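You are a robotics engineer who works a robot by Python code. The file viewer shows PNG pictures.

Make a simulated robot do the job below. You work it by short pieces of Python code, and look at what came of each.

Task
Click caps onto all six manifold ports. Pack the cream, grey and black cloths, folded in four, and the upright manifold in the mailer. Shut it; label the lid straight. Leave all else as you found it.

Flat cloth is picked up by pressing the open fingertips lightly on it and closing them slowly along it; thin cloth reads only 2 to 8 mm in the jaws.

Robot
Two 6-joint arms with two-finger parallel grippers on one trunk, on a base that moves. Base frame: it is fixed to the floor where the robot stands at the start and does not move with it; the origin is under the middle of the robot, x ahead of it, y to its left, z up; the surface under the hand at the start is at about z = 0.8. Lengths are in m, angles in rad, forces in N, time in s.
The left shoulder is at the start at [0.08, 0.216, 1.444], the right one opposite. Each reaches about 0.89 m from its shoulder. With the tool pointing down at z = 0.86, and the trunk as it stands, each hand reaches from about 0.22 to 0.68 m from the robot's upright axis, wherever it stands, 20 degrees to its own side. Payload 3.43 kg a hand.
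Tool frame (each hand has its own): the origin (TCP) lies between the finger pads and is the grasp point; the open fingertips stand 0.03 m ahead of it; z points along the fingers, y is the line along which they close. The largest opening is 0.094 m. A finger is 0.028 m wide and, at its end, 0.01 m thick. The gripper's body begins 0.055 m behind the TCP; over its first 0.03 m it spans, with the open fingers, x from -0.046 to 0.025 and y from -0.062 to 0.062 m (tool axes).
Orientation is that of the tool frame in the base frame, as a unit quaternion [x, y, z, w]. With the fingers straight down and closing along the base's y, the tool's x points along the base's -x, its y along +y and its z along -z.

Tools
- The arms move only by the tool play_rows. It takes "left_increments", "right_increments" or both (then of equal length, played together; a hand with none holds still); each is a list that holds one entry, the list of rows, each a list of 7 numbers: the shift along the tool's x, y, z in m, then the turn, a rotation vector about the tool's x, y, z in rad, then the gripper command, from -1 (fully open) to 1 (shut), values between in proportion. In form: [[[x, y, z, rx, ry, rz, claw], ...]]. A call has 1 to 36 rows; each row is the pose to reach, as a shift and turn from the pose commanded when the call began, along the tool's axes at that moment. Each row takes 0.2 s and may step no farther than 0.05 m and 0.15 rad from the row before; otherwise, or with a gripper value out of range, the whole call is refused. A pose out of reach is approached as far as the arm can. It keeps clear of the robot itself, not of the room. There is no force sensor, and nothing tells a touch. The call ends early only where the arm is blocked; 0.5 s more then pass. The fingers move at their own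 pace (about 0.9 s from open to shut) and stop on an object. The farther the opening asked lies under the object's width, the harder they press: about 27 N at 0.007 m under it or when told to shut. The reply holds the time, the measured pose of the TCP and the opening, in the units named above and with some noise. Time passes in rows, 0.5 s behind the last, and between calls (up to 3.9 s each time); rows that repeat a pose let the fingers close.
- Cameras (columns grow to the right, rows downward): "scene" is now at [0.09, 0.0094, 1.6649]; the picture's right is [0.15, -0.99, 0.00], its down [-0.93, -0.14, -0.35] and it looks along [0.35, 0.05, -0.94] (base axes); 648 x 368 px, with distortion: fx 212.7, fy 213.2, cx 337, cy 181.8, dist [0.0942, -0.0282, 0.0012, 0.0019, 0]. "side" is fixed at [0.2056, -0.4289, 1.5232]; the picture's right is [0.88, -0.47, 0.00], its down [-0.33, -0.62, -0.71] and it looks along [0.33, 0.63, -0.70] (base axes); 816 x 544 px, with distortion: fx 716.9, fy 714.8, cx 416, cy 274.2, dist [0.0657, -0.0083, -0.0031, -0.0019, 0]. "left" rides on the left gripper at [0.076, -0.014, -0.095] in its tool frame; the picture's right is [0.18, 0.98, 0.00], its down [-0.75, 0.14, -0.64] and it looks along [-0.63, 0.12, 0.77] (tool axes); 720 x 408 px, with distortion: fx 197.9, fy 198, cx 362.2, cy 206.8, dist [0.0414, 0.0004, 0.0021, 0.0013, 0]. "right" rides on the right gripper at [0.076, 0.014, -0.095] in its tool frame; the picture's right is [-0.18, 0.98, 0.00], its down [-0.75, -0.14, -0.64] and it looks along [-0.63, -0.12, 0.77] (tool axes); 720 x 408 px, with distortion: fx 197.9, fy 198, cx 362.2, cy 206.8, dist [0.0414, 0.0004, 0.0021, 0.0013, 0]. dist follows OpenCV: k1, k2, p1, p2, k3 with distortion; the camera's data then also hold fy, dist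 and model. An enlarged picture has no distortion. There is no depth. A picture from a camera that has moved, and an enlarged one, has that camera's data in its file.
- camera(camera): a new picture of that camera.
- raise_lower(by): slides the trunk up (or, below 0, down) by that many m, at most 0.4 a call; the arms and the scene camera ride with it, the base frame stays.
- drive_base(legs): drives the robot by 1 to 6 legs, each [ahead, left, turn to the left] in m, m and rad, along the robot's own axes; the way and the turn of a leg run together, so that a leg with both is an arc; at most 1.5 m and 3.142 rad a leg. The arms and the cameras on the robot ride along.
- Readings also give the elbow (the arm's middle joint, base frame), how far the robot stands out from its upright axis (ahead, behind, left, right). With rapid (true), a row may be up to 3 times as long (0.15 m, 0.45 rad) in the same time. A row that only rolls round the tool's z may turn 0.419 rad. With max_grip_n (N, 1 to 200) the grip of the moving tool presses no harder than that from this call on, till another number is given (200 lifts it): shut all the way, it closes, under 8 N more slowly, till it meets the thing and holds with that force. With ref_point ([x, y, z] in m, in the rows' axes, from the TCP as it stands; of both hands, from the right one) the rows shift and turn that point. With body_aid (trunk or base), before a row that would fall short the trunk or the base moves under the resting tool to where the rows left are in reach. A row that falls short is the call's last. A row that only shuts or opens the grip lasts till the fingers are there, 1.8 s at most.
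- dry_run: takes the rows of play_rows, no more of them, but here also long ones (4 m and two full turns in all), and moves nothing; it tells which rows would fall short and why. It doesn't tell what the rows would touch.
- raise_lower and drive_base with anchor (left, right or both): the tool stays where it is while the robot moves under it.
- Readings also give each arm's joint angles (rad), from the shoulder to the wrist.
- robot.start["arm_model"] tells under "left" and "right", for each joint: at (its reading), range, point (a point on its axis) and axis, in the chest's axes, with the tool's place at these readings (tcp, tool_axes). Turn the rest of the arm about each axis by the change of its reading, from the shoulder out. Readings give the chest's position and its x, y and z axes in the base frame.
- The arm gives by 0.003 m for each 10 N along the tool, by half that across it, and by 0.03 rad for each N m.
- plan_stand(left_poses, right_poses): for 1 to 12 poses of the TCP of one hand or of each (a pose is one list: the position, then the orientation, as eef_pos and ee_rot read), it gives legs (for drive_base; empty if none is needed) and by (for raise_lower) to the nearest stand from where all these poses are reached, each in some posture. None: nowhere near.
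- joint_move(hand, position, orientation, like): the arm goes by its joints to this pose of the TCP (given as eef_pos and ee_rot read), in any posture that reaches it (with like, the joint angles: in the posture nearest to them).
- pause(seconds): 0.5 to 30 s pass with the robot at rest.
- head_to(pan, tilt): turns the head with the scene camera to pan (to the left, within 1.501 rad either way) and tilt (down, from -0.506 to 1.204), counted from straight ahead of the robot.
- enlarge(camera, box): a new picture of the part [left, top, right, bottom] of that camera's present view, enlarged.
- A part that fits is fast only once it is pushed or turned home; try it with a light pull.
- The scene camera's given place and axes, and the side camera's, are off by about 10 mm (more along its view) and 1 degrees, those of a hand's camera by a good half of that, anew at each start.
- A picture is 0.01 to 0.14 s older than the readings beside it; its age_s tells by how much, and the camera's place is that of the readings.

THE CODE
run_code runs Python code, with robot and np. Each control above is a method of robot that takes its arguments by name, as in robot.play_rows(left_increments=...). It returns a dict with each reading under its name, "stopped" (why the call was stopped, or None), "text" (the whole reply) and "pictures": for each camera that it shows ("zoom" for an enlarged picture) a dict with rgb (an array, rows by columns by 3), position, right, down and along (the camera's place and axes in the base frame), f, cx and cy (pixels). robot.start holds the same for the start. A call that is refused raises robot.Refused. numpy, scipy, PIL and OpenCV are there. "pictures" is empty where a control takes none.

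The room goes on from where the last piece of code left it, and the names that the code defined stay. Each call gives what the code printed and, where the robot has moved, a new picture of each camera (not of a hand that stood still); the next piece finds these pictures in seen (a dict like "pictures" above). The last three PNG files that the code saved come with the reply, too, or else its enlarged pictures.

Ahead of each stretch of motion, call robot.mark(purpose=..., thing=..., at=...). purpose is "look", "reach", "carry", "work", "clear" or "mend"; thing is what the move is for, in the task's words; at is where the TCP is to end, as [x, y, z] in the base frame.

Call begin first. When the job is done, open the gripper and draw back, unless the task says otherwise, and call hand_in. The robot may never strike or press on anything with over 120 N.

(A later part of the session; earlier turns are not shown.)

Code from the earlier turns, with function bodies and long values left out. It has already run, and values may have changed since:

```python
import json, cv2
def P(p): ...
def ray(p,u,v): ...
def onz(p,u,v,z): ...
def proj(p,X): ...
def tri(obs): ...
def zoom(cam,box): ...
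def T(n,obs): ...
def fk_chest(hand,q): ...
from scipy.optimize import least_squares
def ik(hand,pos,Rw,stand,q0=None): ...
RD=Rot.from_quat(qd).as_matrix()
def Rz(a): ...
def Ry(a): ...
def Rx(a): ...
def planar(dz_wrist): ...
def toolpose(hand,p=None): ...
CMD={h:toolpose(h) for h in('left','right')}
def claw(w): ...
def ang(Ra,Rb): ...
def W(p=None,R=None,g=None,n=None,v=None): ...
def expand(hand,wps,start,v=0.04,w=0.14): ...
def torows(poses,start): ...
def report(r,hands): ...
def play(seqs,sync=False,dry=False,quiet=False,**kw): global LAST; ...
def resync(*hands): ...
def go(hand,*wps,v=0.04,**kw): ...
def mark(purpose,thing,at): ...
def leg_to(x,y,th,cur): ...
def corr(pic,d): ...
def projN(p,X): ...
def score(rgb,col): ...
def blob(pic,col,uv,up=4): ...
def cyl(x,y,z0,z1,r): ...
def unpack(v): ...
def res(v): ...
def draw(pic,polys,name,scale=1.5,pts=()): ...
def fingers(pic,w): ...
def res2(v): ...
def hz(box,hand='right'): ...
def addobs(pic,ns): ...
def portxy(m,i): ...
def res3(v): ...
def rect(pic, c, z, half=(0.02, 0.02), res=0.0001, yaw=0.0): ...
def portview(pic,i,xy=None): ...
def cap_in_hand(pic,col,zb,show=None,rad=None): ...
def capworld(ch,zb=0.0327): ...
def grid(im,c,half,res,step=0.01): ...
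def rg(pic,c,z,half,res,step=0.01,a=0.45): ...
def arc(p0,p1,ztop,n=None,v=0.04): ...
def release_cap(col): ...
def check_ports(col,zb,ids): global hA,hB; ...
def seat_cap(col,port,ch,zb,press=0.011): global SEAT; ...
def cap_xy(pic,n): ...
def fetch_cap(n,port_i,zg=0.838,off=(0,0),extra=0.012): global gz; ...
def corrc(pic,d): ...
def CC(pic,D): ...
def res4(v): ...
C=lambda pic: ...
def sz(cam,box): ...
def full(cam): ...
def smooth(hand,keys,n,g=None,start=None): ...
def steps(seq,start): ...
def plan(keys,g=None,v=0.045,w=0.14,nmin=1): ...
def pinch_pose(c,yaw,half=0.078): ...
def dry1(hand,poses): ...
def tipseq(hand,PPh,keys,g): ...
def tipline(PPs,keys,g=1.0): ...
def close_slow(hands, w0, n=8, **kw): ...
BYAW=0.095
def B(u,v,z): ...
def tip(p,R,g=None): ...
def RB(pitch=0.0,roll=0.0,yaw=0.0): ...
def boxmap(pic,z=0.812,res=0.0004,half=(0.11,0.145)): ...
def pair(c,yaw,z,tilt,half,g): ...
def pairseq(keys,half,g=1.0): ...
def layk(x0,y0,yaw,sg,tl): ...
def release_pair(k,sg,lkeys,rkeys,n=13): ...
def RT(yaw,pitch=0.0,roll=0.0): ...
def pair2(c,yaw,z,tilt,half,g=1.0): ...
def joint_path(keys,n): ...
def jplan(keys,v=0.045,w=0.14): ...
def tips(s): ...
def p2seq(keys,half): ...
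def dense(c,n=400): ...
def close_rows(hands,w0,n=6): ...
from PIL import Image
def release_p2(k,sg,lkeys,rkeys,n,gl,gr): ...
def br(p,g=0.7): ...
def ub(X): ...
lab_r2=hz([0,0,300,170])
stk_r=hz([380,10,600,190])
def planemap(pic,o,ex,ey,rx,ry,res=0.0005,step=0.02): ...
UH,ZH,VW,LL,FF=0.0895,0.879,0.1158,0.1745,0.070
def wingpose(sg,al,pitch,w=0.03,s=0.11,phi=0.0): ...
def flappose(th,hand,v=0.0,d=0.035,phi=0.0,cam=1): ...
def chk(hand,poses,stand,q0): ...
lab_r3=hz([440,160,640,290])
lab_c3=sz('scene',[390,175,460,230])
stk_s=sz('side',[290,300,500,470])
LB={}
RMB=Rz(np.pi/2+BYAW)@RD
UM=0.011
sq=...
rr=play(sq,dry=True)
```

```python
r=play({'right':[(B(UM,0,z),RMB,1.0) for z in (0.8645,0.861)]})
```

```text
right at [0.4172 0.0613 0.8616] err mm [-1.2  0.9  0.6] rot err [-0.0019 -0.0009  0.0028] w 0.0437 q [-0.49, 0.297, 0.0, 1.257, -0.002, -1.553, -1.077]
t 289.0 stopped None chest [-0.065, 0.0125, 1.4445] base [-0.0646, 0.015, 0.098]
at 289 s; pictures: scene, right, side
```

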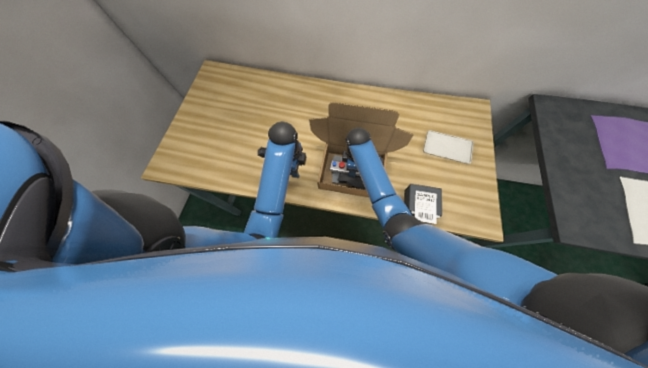

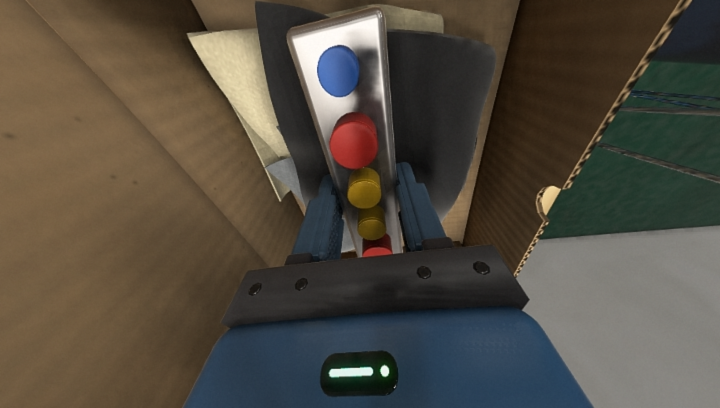

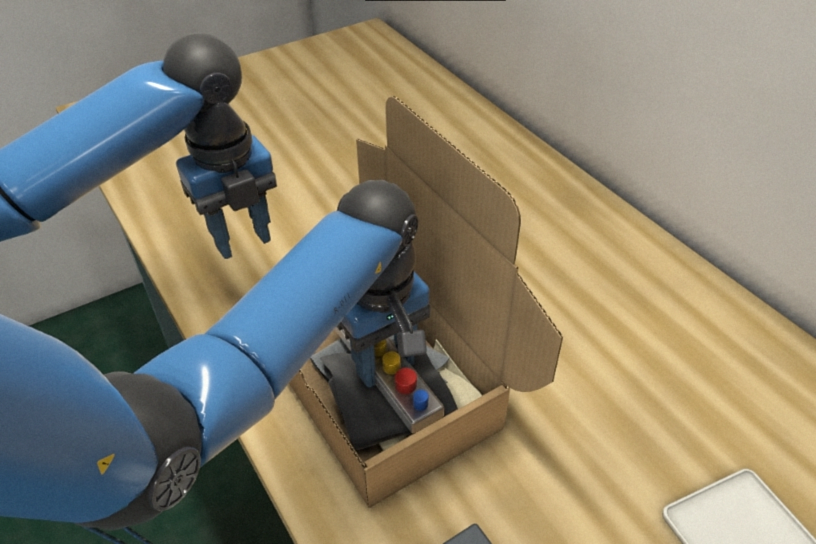

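```python
r=play({'right':[(B(UM,0,0.858),RMB,1.0),(B(UM,0,0.8575),RMB,claw(0.062))]})
mark('clear','manifold',B(0.0,-0.01,0.96))
def RF(th): return Rz(BYAW)@Ry(-th)@Rz(np.pi/2)@RD
sq=plan({'right':[(B(UM,0,0.90),RMB),tip(B(0.012,-0.005,0.92),RF(0.12)),tip(B(0.025,-0.012,0.98),RF(0.38))]},v=0.035)
rr=play(sq,dry=True)
if 'every row is in reach' in rr['text'] and r['right_gripper_width']>0.052:
    play(sq)
    zs=sz('side',[270,270,520,490]); zc=sz('scene',[305,135,400,205])
```

```text
right at [0.4176 0.0614 0.8584] err mm [-0.7  0.9  0.9] rot err [-0.0018 -0.0009  0.0024] w 0.0617 q [-0.49, 0.3, 0.0, 1.241, -0.002, -1.541, -1.077]
t 290.0 stopped None chest [-0.0654, 0.0125, 1.4445] base [-0.0646, 0.015, 0.098]
dry 7 every row is in reach
right at [0.4215 0.0503 1.0088] err mm [-0.9  1.5  1. ] rot err [-0.0021 -0.0002  0.0016] w 0.0617 q [-0.553, 0.145, 0.0, 1.887, -0.201, -1.702, -1.073]
t 292.1 stopped None chest [-0.0653, 0.0125, 1.4445] base [-0.0646, 0.015, 0.098]
at 292 s; pictures: scene, right, side, 675_zoom.png, 676_zoom.png
```

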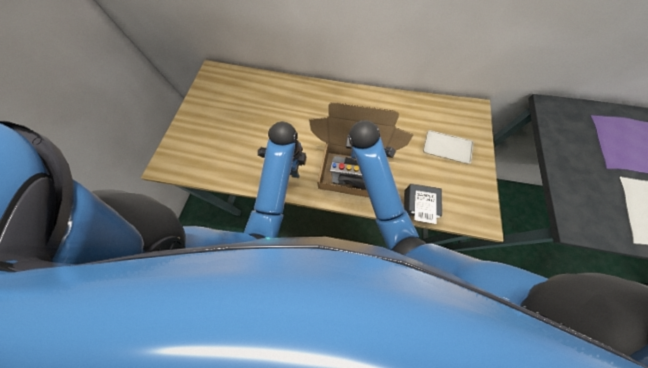

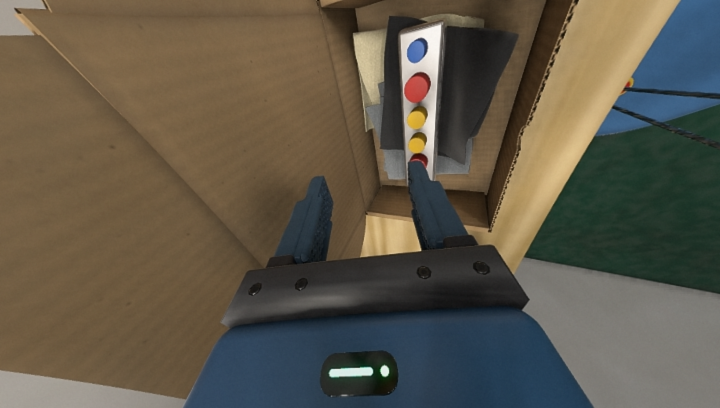

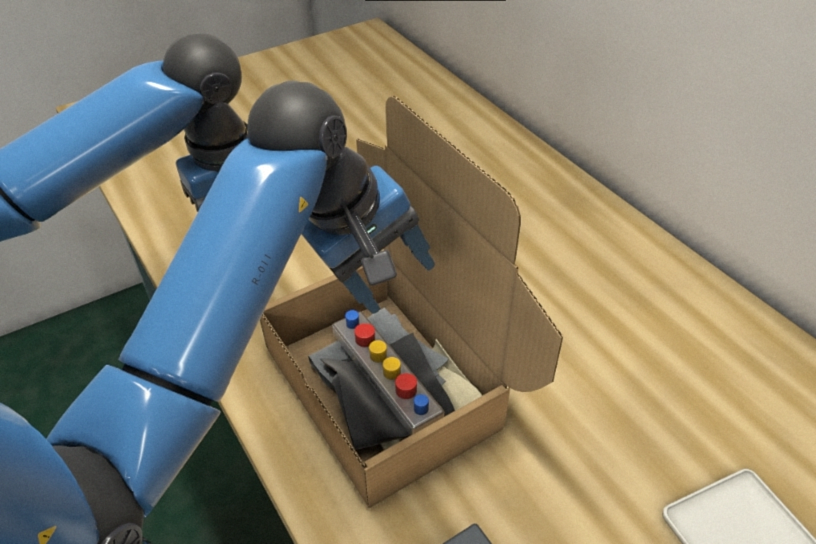

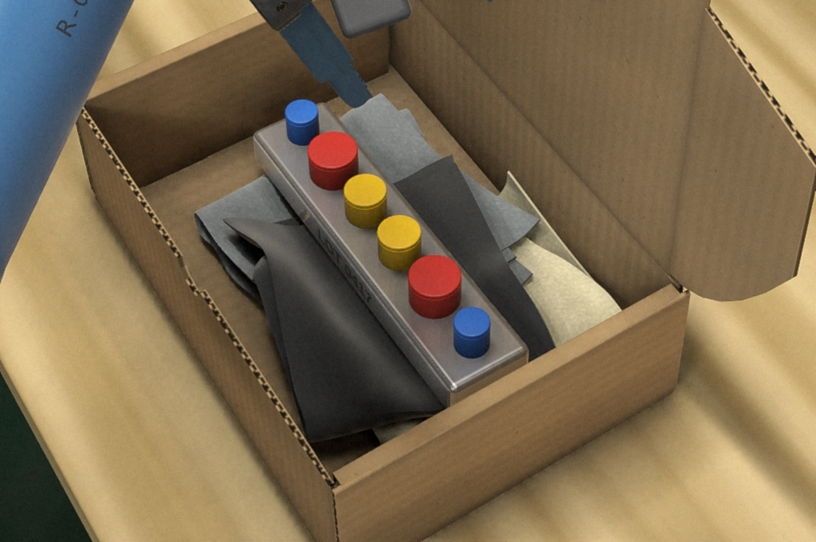

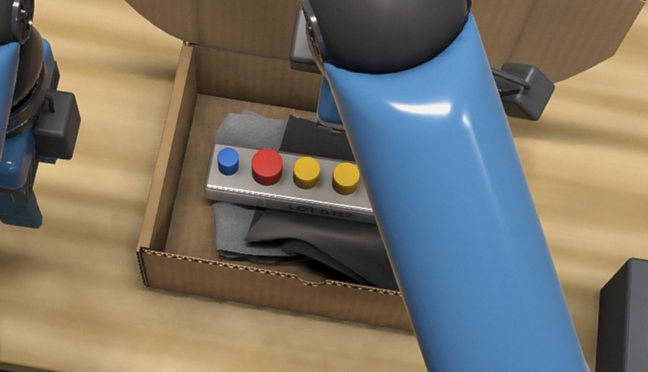

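```python
zr=hz([340,0,540,200])
Image.fromarray(br(zr,0.8)).save('a.png')
def blobs(p,kind):
    im=p['rgb'].astype(int); R_,G_,B_=im[...,0],im[...,1],im[...,2]
    m={'blue':(B_>150)&(R_<90)&(B_-G_>55),'yellow':(R_>190)&(G_>150)&(B_<75),'red':(R_>170)&(G_<75)}[kind]
    n,l,st,ce=cv2.connectedComponentsWithStats(m.astype(np.uint8)); return [(tuple(np.round(ce[i],1)),int(st[i,4])) for i in range(1,n) if st[i,4]>80]
for k in ('blue','red','yellow'): print(k,blobs(zr,k),blobs(zs,k),blobs(zc,k))
Image.fromarray(np.hstack([np.clip((boxmap(z,0.825)/255.)**0.7*255,0,255).astype(np.uint8) for z in (full('right'),zs)])).save('b.png')
```

```text
blue [((np.float64(301.7), np.float64(109.7)), 344)] [((np.float64(300.8), np.float64(111.1)), 591), ((np.float64(471.3), np.float64(321.4)), 782)] [((np.float64(227.6), np.float64(156.3)), 261)]
red [((np.float64(319.1), np.float64(198.4)), 95)] [((np.float64(332.0), np.float64(149.0)), 1318), ((np.float64(434.4), np.float64(275.4)), 1618)] [((np.float64(267.4), np.float64(159.3)), 446)]
yellow [((np.float64(312.8), np.float64(243.8)), 813), ((np.float64(314.4), np.float64(295.1)), 726)] [((np.float64(364.5), np.float64(189.7)), 1018), ((np.float64(398.5), np.float64(231.5)), 1076)] [((np.float64(306.3), np.float64(168.4)), 429), ((np.float64(346.0), np.float64(174.2)), 431)]
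at 292 s; pictures: a.png, b.png
```

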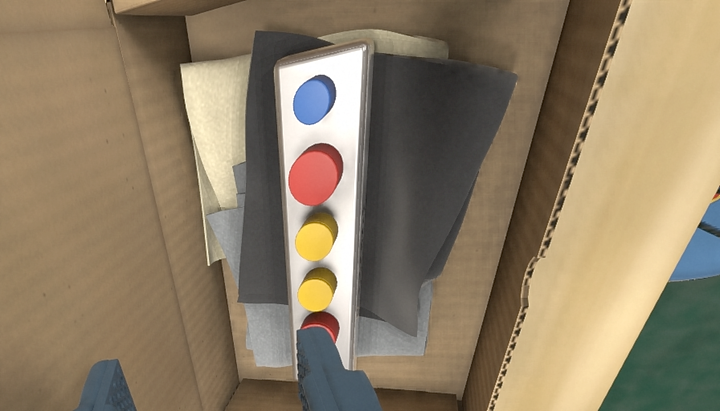

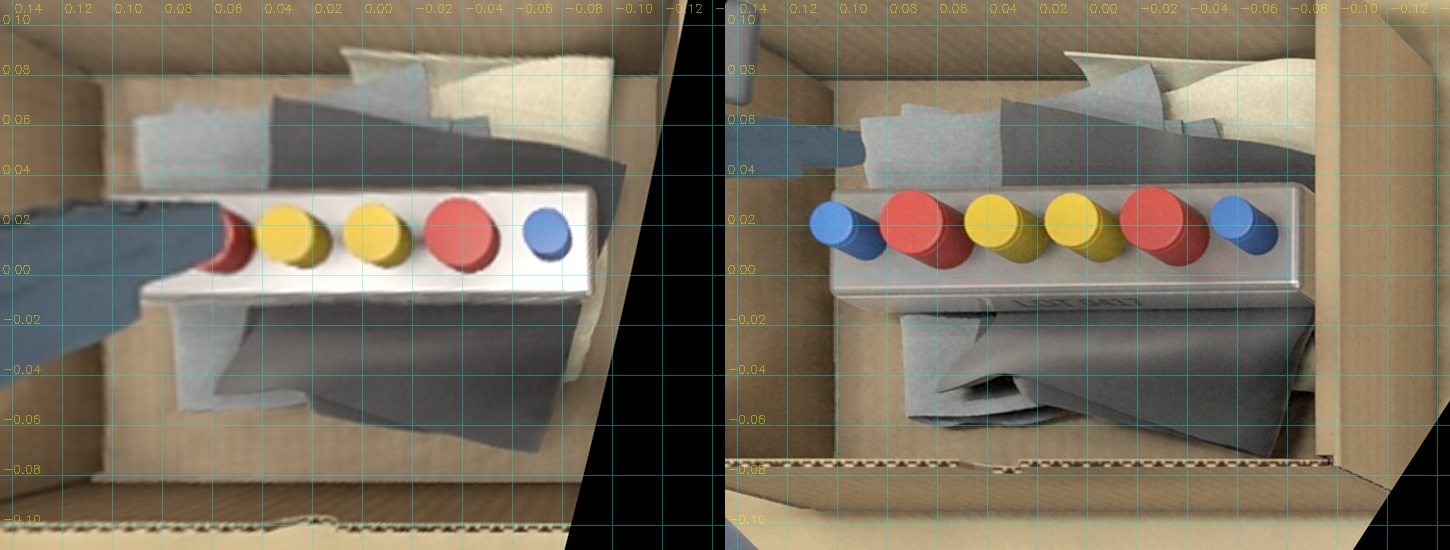

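```python
for n,obs in dict(blueR=[(C(zr),311,101),(C(zs),471.5,319.5)],yel3=[(C(zr),313,241),(C(zs),398.5,229.5),(C(zc),346,174)],yel2=[(C(zr),315,294),(C(zs),364.5,188),(C(zc),306.3,168)],blueL=[(C(zs),301,110),(C(zc),227.6,156)],
   blackFR=[(C(zr),256,31),(C(zs),556,352)],blackNR=[(C(zr),516,73),(C(zs),309,442)]).items():
    X,e=tri(obs); print(n,ub(X),np.round(e,4))
```

```text
blueR [ 0.0109 -0.0765  0.8582] [0.0001 0.0001]
yel3 [ 0.0107 -0.014   0.8558] [0.0005 0.0005 0.0005]
yel2 [0.0104 0.0171 0.8549] [0.0005 0.0005 0.0002]
blueL [0.0104 0.0796 0.8535] [0. 0.]
blackFR [ 0.0377 -0.1046  0.8458] [0.0003 0.0003]
blackNR [-0.0713 -0.0696  0.8197] [0.0002 0.0002]
at 292 s; pictures: none, as the robot has not moved
```

```python
VF=-0.02
def fl(beta,th,d,g,c=0.0035,phi=0.0,v=VF):
    cr=np.array([UH-LL*np.sin(phi),ZH+LL*np.cos(phi)]); e=np.array([-np.sin(beta),np.cos(beta)]); n=np.array([np.cos(beta),np.sin(beta)])
    P=cr+d*e-c*n+np.array([np.cos(th),np.sin(th)])*g/2
    return tip(B(P[0],v,P[1]),RF(th),claw(g))
f0=fl(0,0.6,0.019,0.045,0.006); print(ub(tips(f0)))
sq=plan({'right':[tip(B(0.032,VF,1.06),RF(0.54)),tip(B(0.045,VF,1.118),RF(0.6)),tip(B(0.066,VF,1.133),RF(0.6)),tip(B(0.085,VF,1.108),RF(0.6)),f0[:2]]},g={'right':claw(0.045)},v=0.035)
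rr=play(sq,dry=True)
bend=[fl(0.05,0.61,0.021,0.034),fl(0.22,0.65,0.023,0.026),fl(0.45,0.72,0.026,0.018),fl(0.68,0.8,0.028,0.011),fl(0.9,0.9,0.028,0.007)]+[fl(t,t,0.028,0.007) for t in np.linspace(0.9,1.85,9)[1:]]
rr2=play({'right':sq['right']+bend},dry=True); print(steps(bend,f0))
if 'every row is in reach' in rr2['text']:
    mark('reach','mailer front flap',f0[0]); play(sq)
    zs=sz('side',[330,40,560,260])
```

```text
[ 0.1021 -0.02    1.0852]
dry 8 every row is in reach
dry 21 every row is in reach
(np.float64(0.012108850284779276), 0.1187500000000002)
right at [0.4923 0.0484 1.1108] err mm [-1.8  0.8  0.8] rot err [ 0.0013 -0.0005  0.0027] w 0.0449 q [-0.494, 0.297, 0.0, 1.953, -0.274, -1.703, -1.185]
t 294.1 stopped None chest [-0.0655, 0.0124, 1.4445] base [-0.0646, 0.015, 0.098]
at 294 s; pictures: scene, right, side, 684_zoom.png
```

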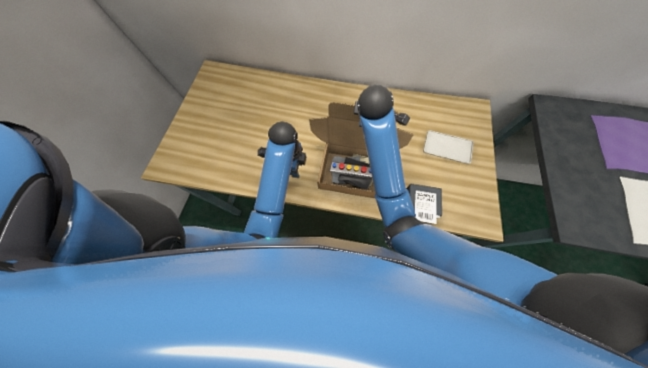

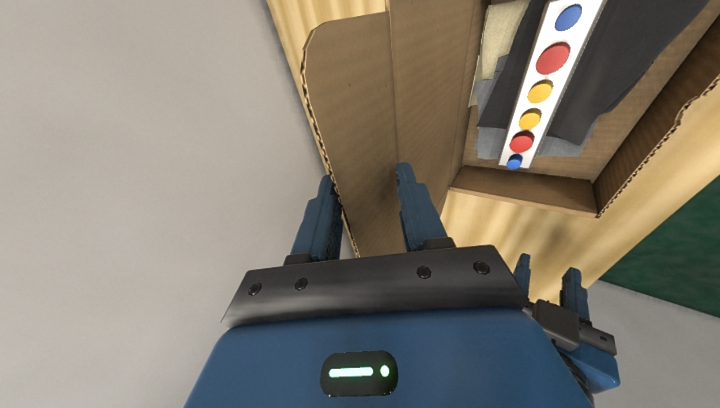

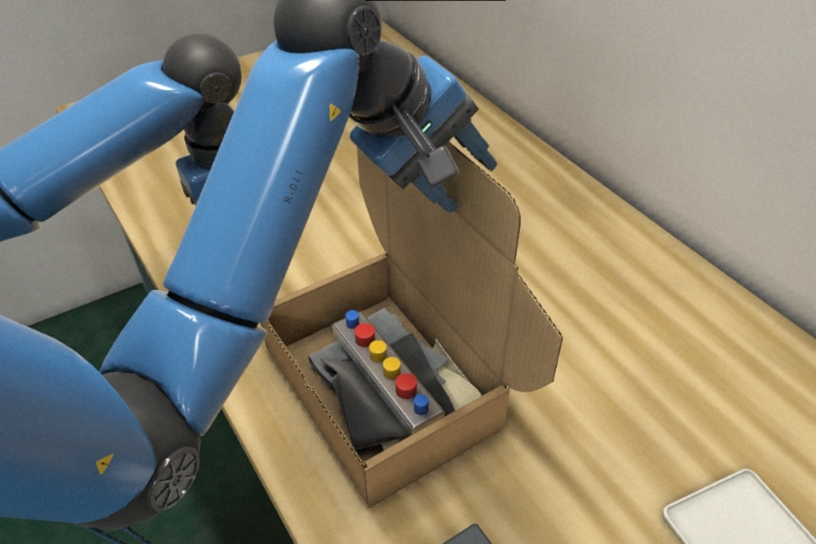

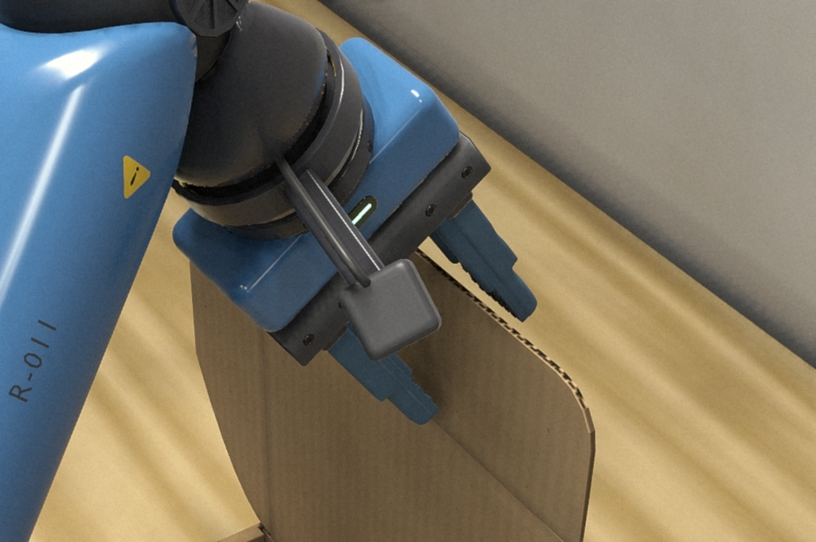

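```python
mark('work','mailer front flap',bend[-1][0])
r=play({'right':list(bend)})
zs=sz('side',[250,80,580,400])
```

```text
right at [0.4407 0.0437 1.039 ] err mm [-2.2  1.   1.5] rot err [-0.0013  0.0012  0.0036] w 0.0076 q [-0.709, -0.108, 0.0, 1.484, -2.152, -0.846, 0.548]
t 297.1 stopped None chest [-0.0655, 0.0119, 1.4445] base [-0.0646, 0.015, 0.098]
at 297 s; pictures: scene, right, side, 688_zoom.png
```

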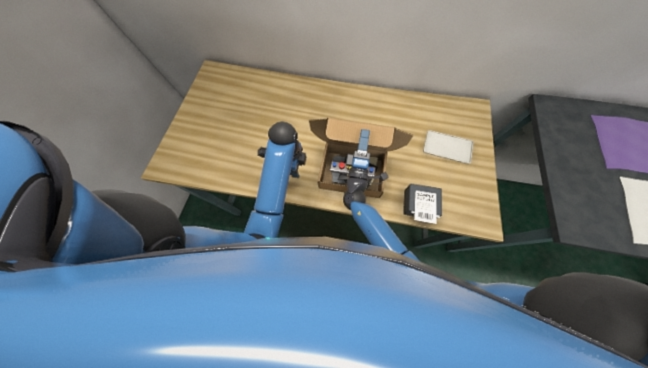

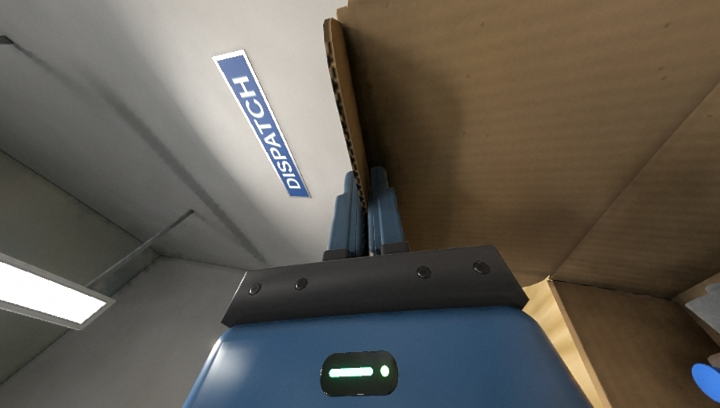

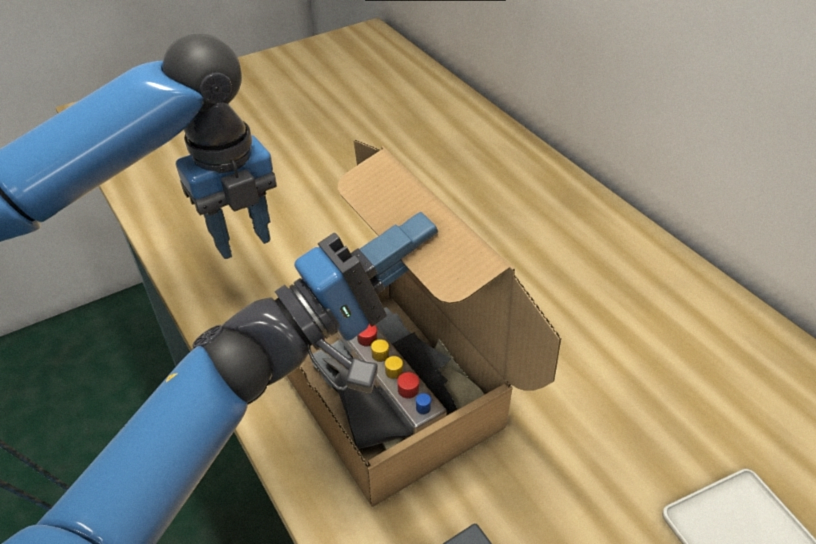

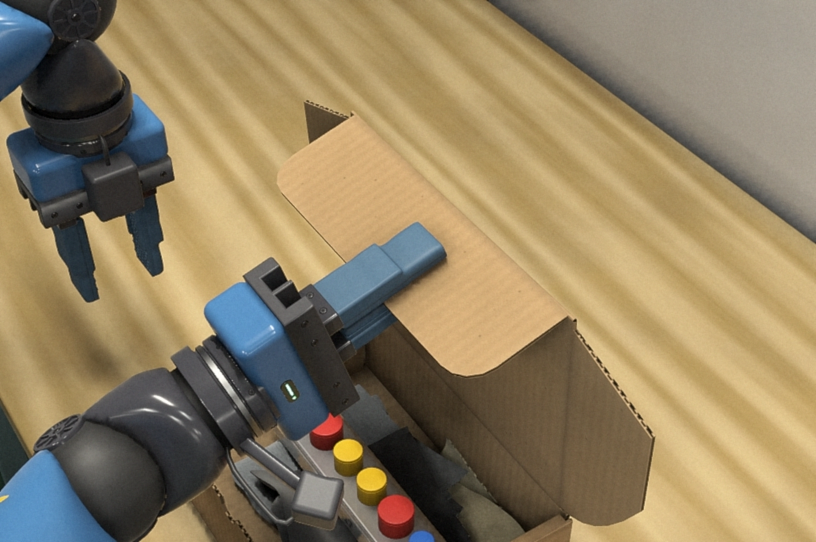

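```python
r=play({'right':[(CMD['right'][0],CMD['right'][1],claw(0.056))]})
zs=sz('side',[330,130,580,400]); zr=full('right'); zc=sz('scene',[300,100,420,210])
```

```text
right at [0.4413 0.0442 1.0387] err mm [-1.6  1.5  1.2] rot err [-0.0002 -0.0013  0.0008] w 0.0561 q [-0.709, -0.105, 0.0, 1.477, -2.154, -0.853, 0.552]
t 298.3 stopped None chest [-0.0657, 0.0124, 1.4445] base [-0.0646, 0.015, 0.098]
at 298 s; pictures: scene, right, side, 692_zoom.png, 694_zoom.png
```

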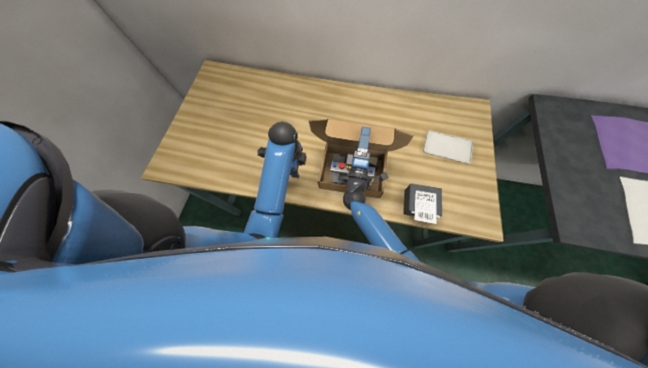

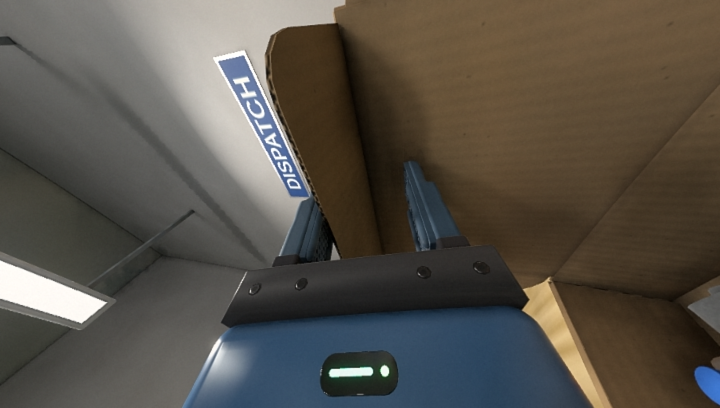

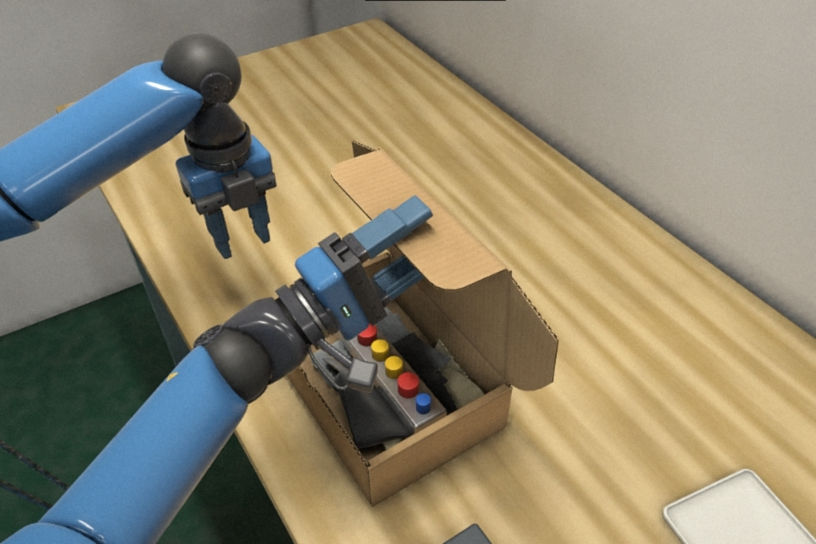

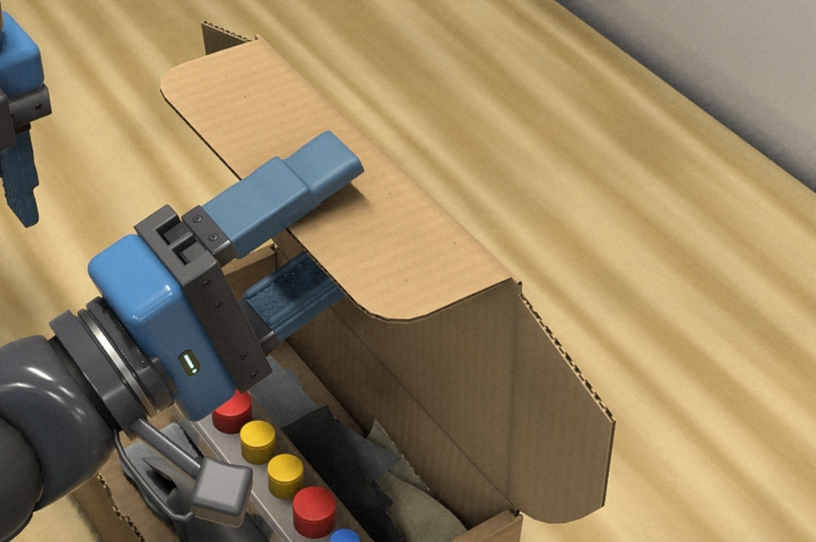

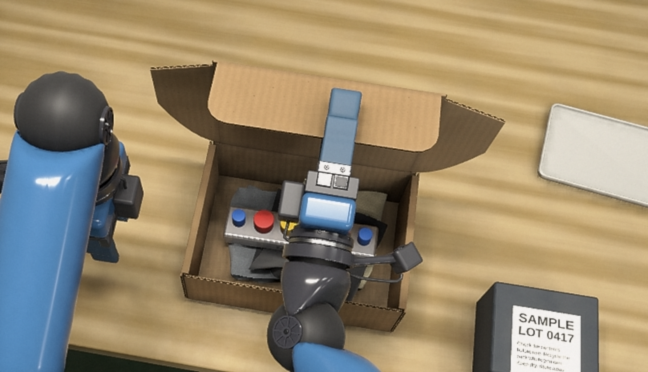

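```python
def boxmodel(m):
    """m: dict du,dv,dy,phi,beta,aL,aR -> named points and outlines (world)"""
    Rw=Rz(BYAW+m['dy']); o=B(m['du'],m['dv'],0)
    Wd=lambda P: np.atleast_2d(P)@Rw.T+o
    ph=m['phi']; es=np.array([-np.sin(ph),0,np.cos(ph)]); n=np.array([-np.cos(ph),0,-np.sin(ph)]); ev=np.array([0,1.0,0]); H=np.array([UH,0,ZH])
    pts={}; out={}
    for nm,(a,b_) in dict(FL=(-0.089,0.127),FR=(-0.089,-0.127),BR=(0.089,-0.127),BL=(0.089,0.127)).items(): pts[nm]=Wd([a,b_,ZH])[0]; pts[nm+'b']=Wd([a,b_,0.8])[0]
    out['rim']=np.array([pts[k] for k in('FL','FR','BR','BL')])
    out['lid']=Wd([H+VW*ev,H+VW*ev+LL*es,H-VW*ev+LL*es,H-VW*ev]); pts['lidL']=out['lid'][1]; pts['lidR']=out['lid'][2]
    wo=[(0.003,0),(0.005,0.008),(0.011,0.019),(0.02,0.03),(0.04,0.047),(0.078,0.068),(0.144,0.068),(0.167,0.0)]
    for nm,sg in(('L',1),('R',-1)):
        al=m['a'+nm]; d=sg*ev*np.cos(al)+n*np.sin(al)
        out['w'+nm]=Wd([H+sg*VW*ev+s*es+w*d for s,w in wo]); pts['tip'+nm]=out['w'+nm][6]; pts['low'+nm]=out['w'+nm][5]
    e=es*np.cos(m['beta'])+n*np.sin(m['beta']); r=0.022; hw=0.111
    fo=[(0,hw)]+[(FF-r+r*np.sin(t),hw-r+r*np.cos(t)) for t in np.linspace(0,np.pi/2,6)]; fo=fo+[(a,-b_) for a,b_ in fo[::-1]]
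    out['flap']=Wd([H+LL*es+a*e+b_*ev for a,b_ in fo]); pts['flapA']=out['flap'][6]; pts['flapB']=out['flap'][7]
    return pts,out
def fitbox(m,obs,lines=(),free=None):
    free=free or list(m)
    def res(x):
        mm=dict(m); mm.update(zip(free,x)); pts,out=boxmodel(mm); r=[]
        for pic,nm,u,v in obs:
            o,d=ray(C(pic),u,v); q=pts[nm]-o; r+=list(q-d*(q@d))
        for pic,a,b_,u,v in lines:
            o,d=ray(C(pic),u,v); nn=np.cross(pts[b_]-pts[a],d); nn/=np.linalg.norm(nn); r.append((pts[a]-o)@nn)
        return np.r_[r,1e-4*(np.array(x)-[m[k] for k in free])]
    s=least_squares(res,[m[k] for k in free]); mm=dict(m); mm.update(zip(free,s.x))
    print({k:(round(np.degrees(v),1) if k in('phi','beta','aL','aR','dy') else round(v,4)) for k,v in mm.items()},'rms mm',round(1000*np.sqrt(np.mean(s.fun**2)),2)); return mm
def ov(pic,m,name=None,scale=1.0):
    _,out=boxmodel(m); return draw(C(pic),[(X,(0,255,0) if k!='flap' else (0,255,255)) for k,X in out.items()],name,scale)
BM=dict(du=0,dv=0,dy=0,phi=0,beta=1.5,aL=0,aR=0)
BM=fitbox(BM,[(zs,'tipR',613,421),(zs,'lowR',606,504),(zs,'tipL',203,22),(zs,'lidR',520,283),(zs,'lidL',258,36),(zs,'BR',521,515),(zc,'tipL',151,68),(zc,'tipR',504,121),(zc,'FL',181,273),(zc,'FR',406,311),(zc,'lidL',214,63),(zc,'lidR',446,98)],
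  [(zs,'flapA','flapB',200,138),(zs,'flapA','flapB',340,290),(zc,'flapA','flapB',260,127),(zc,'flapA','flapB',400,150)])
ov(zs,BM,'a.png'); ov(zc,BM,'b.png',1.4); ov(zr,BM,'c.png',1.3)
```

```text
{'du': np.float64(0.005), 'dv': np.float64(-0.0012), 'dy': np.float64(-0.1), 'phi': np.float64(4.5), 'beta': np.float64(83.5), 'aL': np.float64(-0.0), 'aR': np.float64(-1.7)} rms mm 0.87
at 298 s; pictures: a.png, b.png, c.png
```

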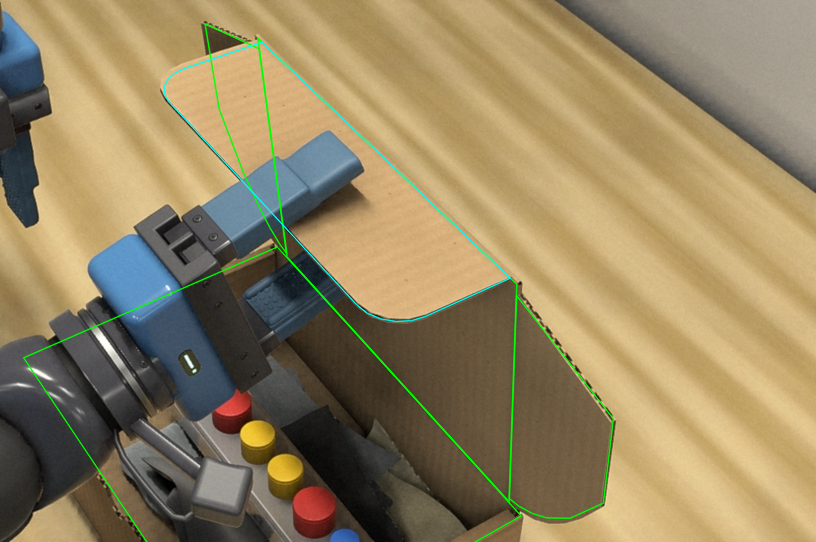

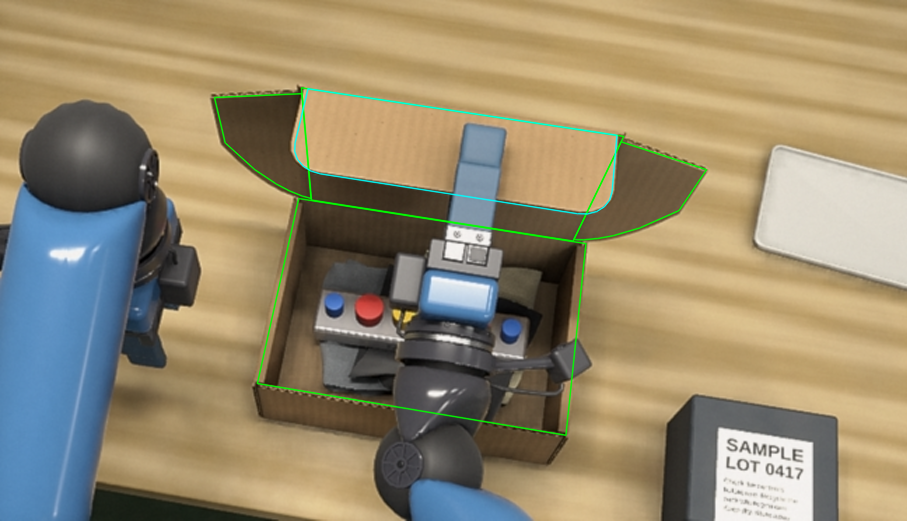

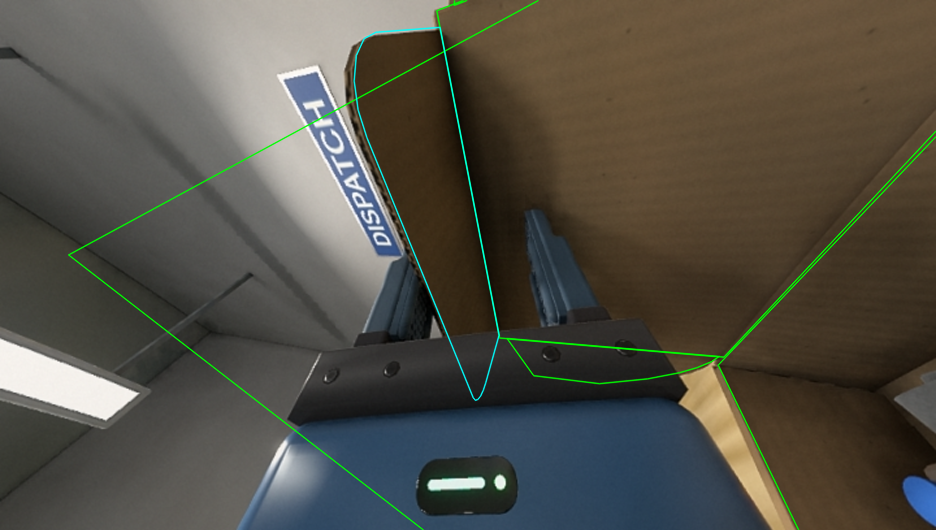

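```python
z1=hz([270,160,390,270]); z2=sz('side',[370,180,450,260])
Image.fromarray(br(z1,0.6)).save('a.png'); Image.fromarray(br(z2,0.8)).save('b.png')
```

```text
at 298 s; pictures: a.png, b.png
```

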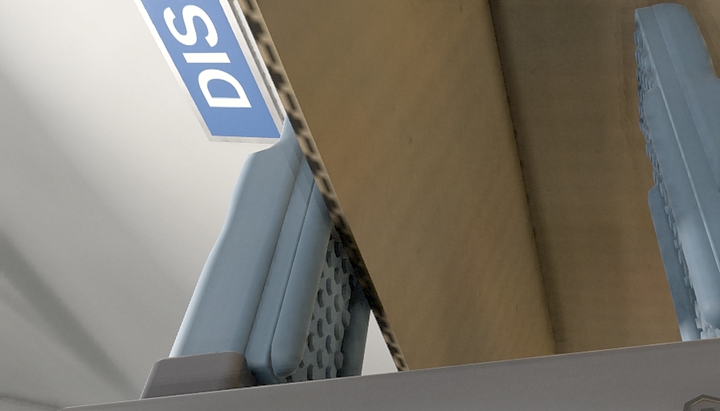

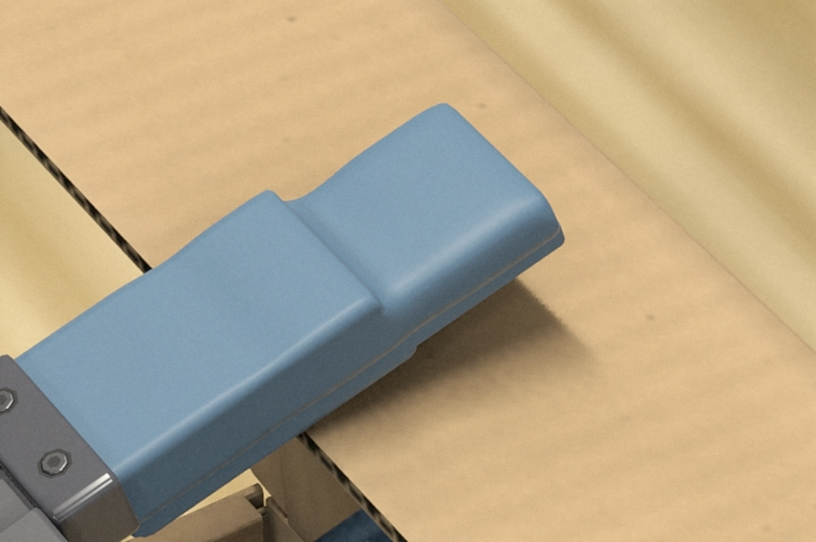

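```python
def upf(u,z,th,g,v=VF):
    "pose with the upper fingertip's inner corner at (u,z)"
    P=np.array([u,z])-np.array([np.cos(th),np.sin(th)])*g/2
    return tip(B(P[0],v,P[1]),RF(th),claw(g))
p0=ub(tips(CMD['right'])); print(p0, p0[[0,2]]+np.array([np.cos(1.85),np.sin(1.85)])*0.028)
sq=[upf(0.052,1.084,1.77,0.062),upf(0.042,1.094,1.68,0.068),upf(0.030,1.096,1.60,0.068)]
print(steps(sq,CMD['right']))
r=play({'right':sq})
zs=sz('side',[330,130,580,400]); zr=full('right'); zc=sz('scene',[300,100,420,210])
```

```text
[ 0.0626 -0.02    1.0458] [0.0549 1.0727]
(np.float64(0.015831643148121882), 0.08999999999999998)
right at [0.4088 0.0408 1.062 ] err mm [-1.5  1.2  0.8] rot err [ 0.0011 -0.0025  0.0013] w 0.068 q [-0.806, -0.227, 0.0, 1.826, -1.588, -0.81, -0.007]
t 299.6 stopped None chest [-0.065, 0.0126, 1.4445] base [-0.0646, 0.015, 0.098]
at 300 s; pictures: scene, right, side, 700_zoom.png, 702_zoom.png
```

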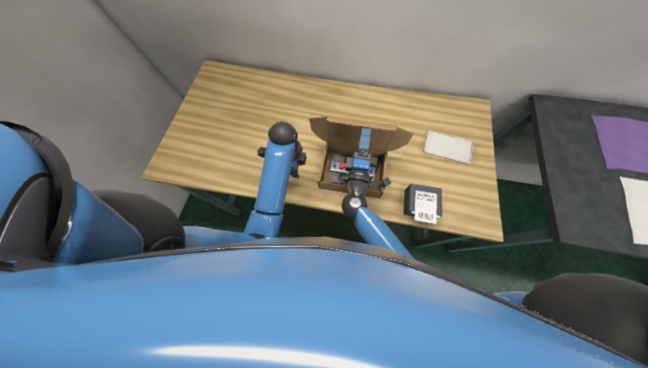

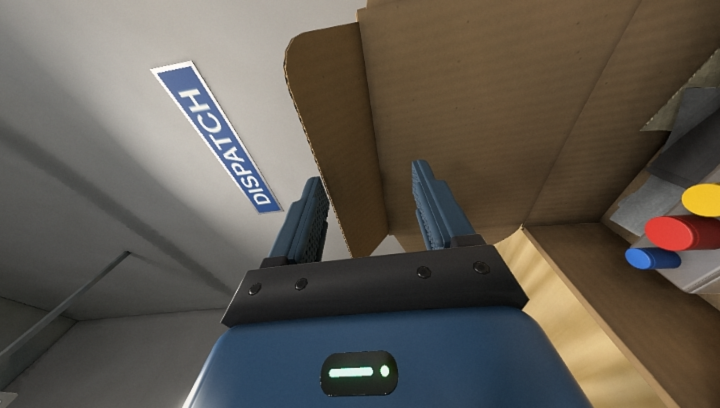

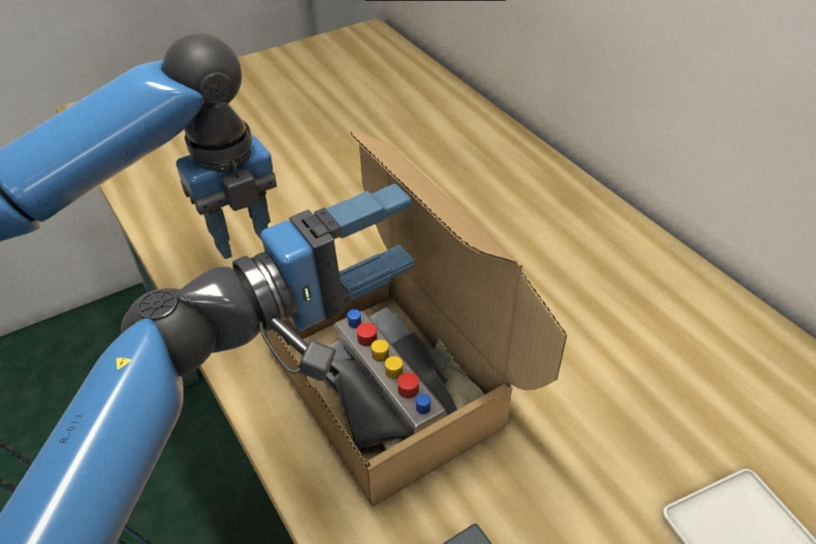

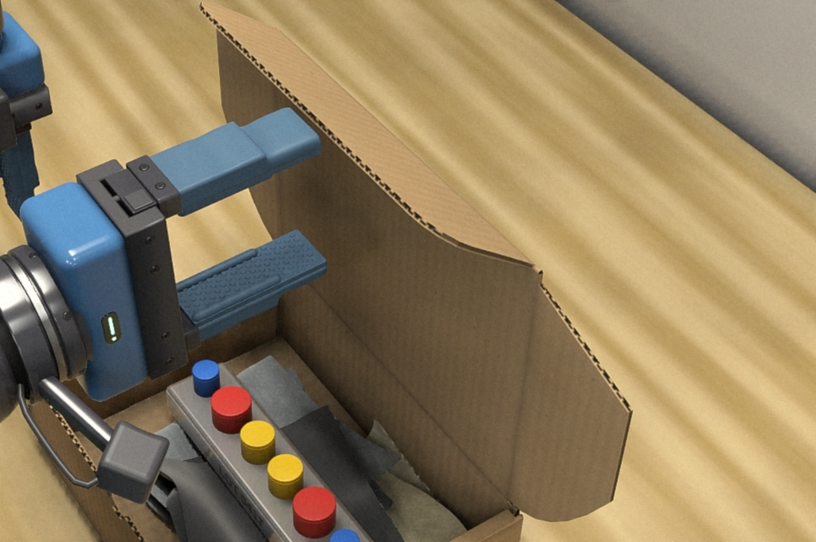

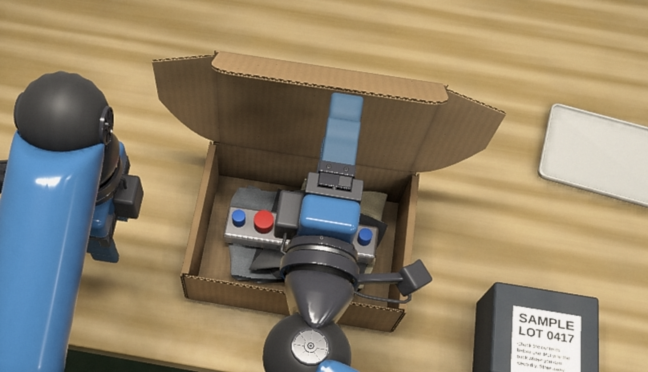

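```python
BM=fitbox(BM,[(zs,'tipR',631,410),(zs,'lowR',613,500),(zs,'lidR',541,272),(zs,'BR',521,515),(zc,'tipL',152.5,60),(zc,'tipR',506,113),(zc,'FL',181,273),(zc,'FR',406,311),(zc,'lidL',216,52),(zc,'lidR',447,86)],
  [(zs,'flapA','flapB',240,53),(zs,'flapA','flapB',400,203),(zc,'flapA','flapB',260,76),(zc,'flapA','flapB',400,97)])
ov(zs,BM,'a.png'); ov(zr,BM,'c.png',1.3)
```

```text
{'du': np.float64(0.0051), 'dv': np.float64(-0.0012), 'dy': np.float64(0.0), 'phi': np.float64(0.3), 'beta': np.float64(51.3), 'aL': np.float64(-0.2), 'aR': np.float64(-0.8)} rms mm 0.95
at 300 s; pictures: a.png, c.png
```

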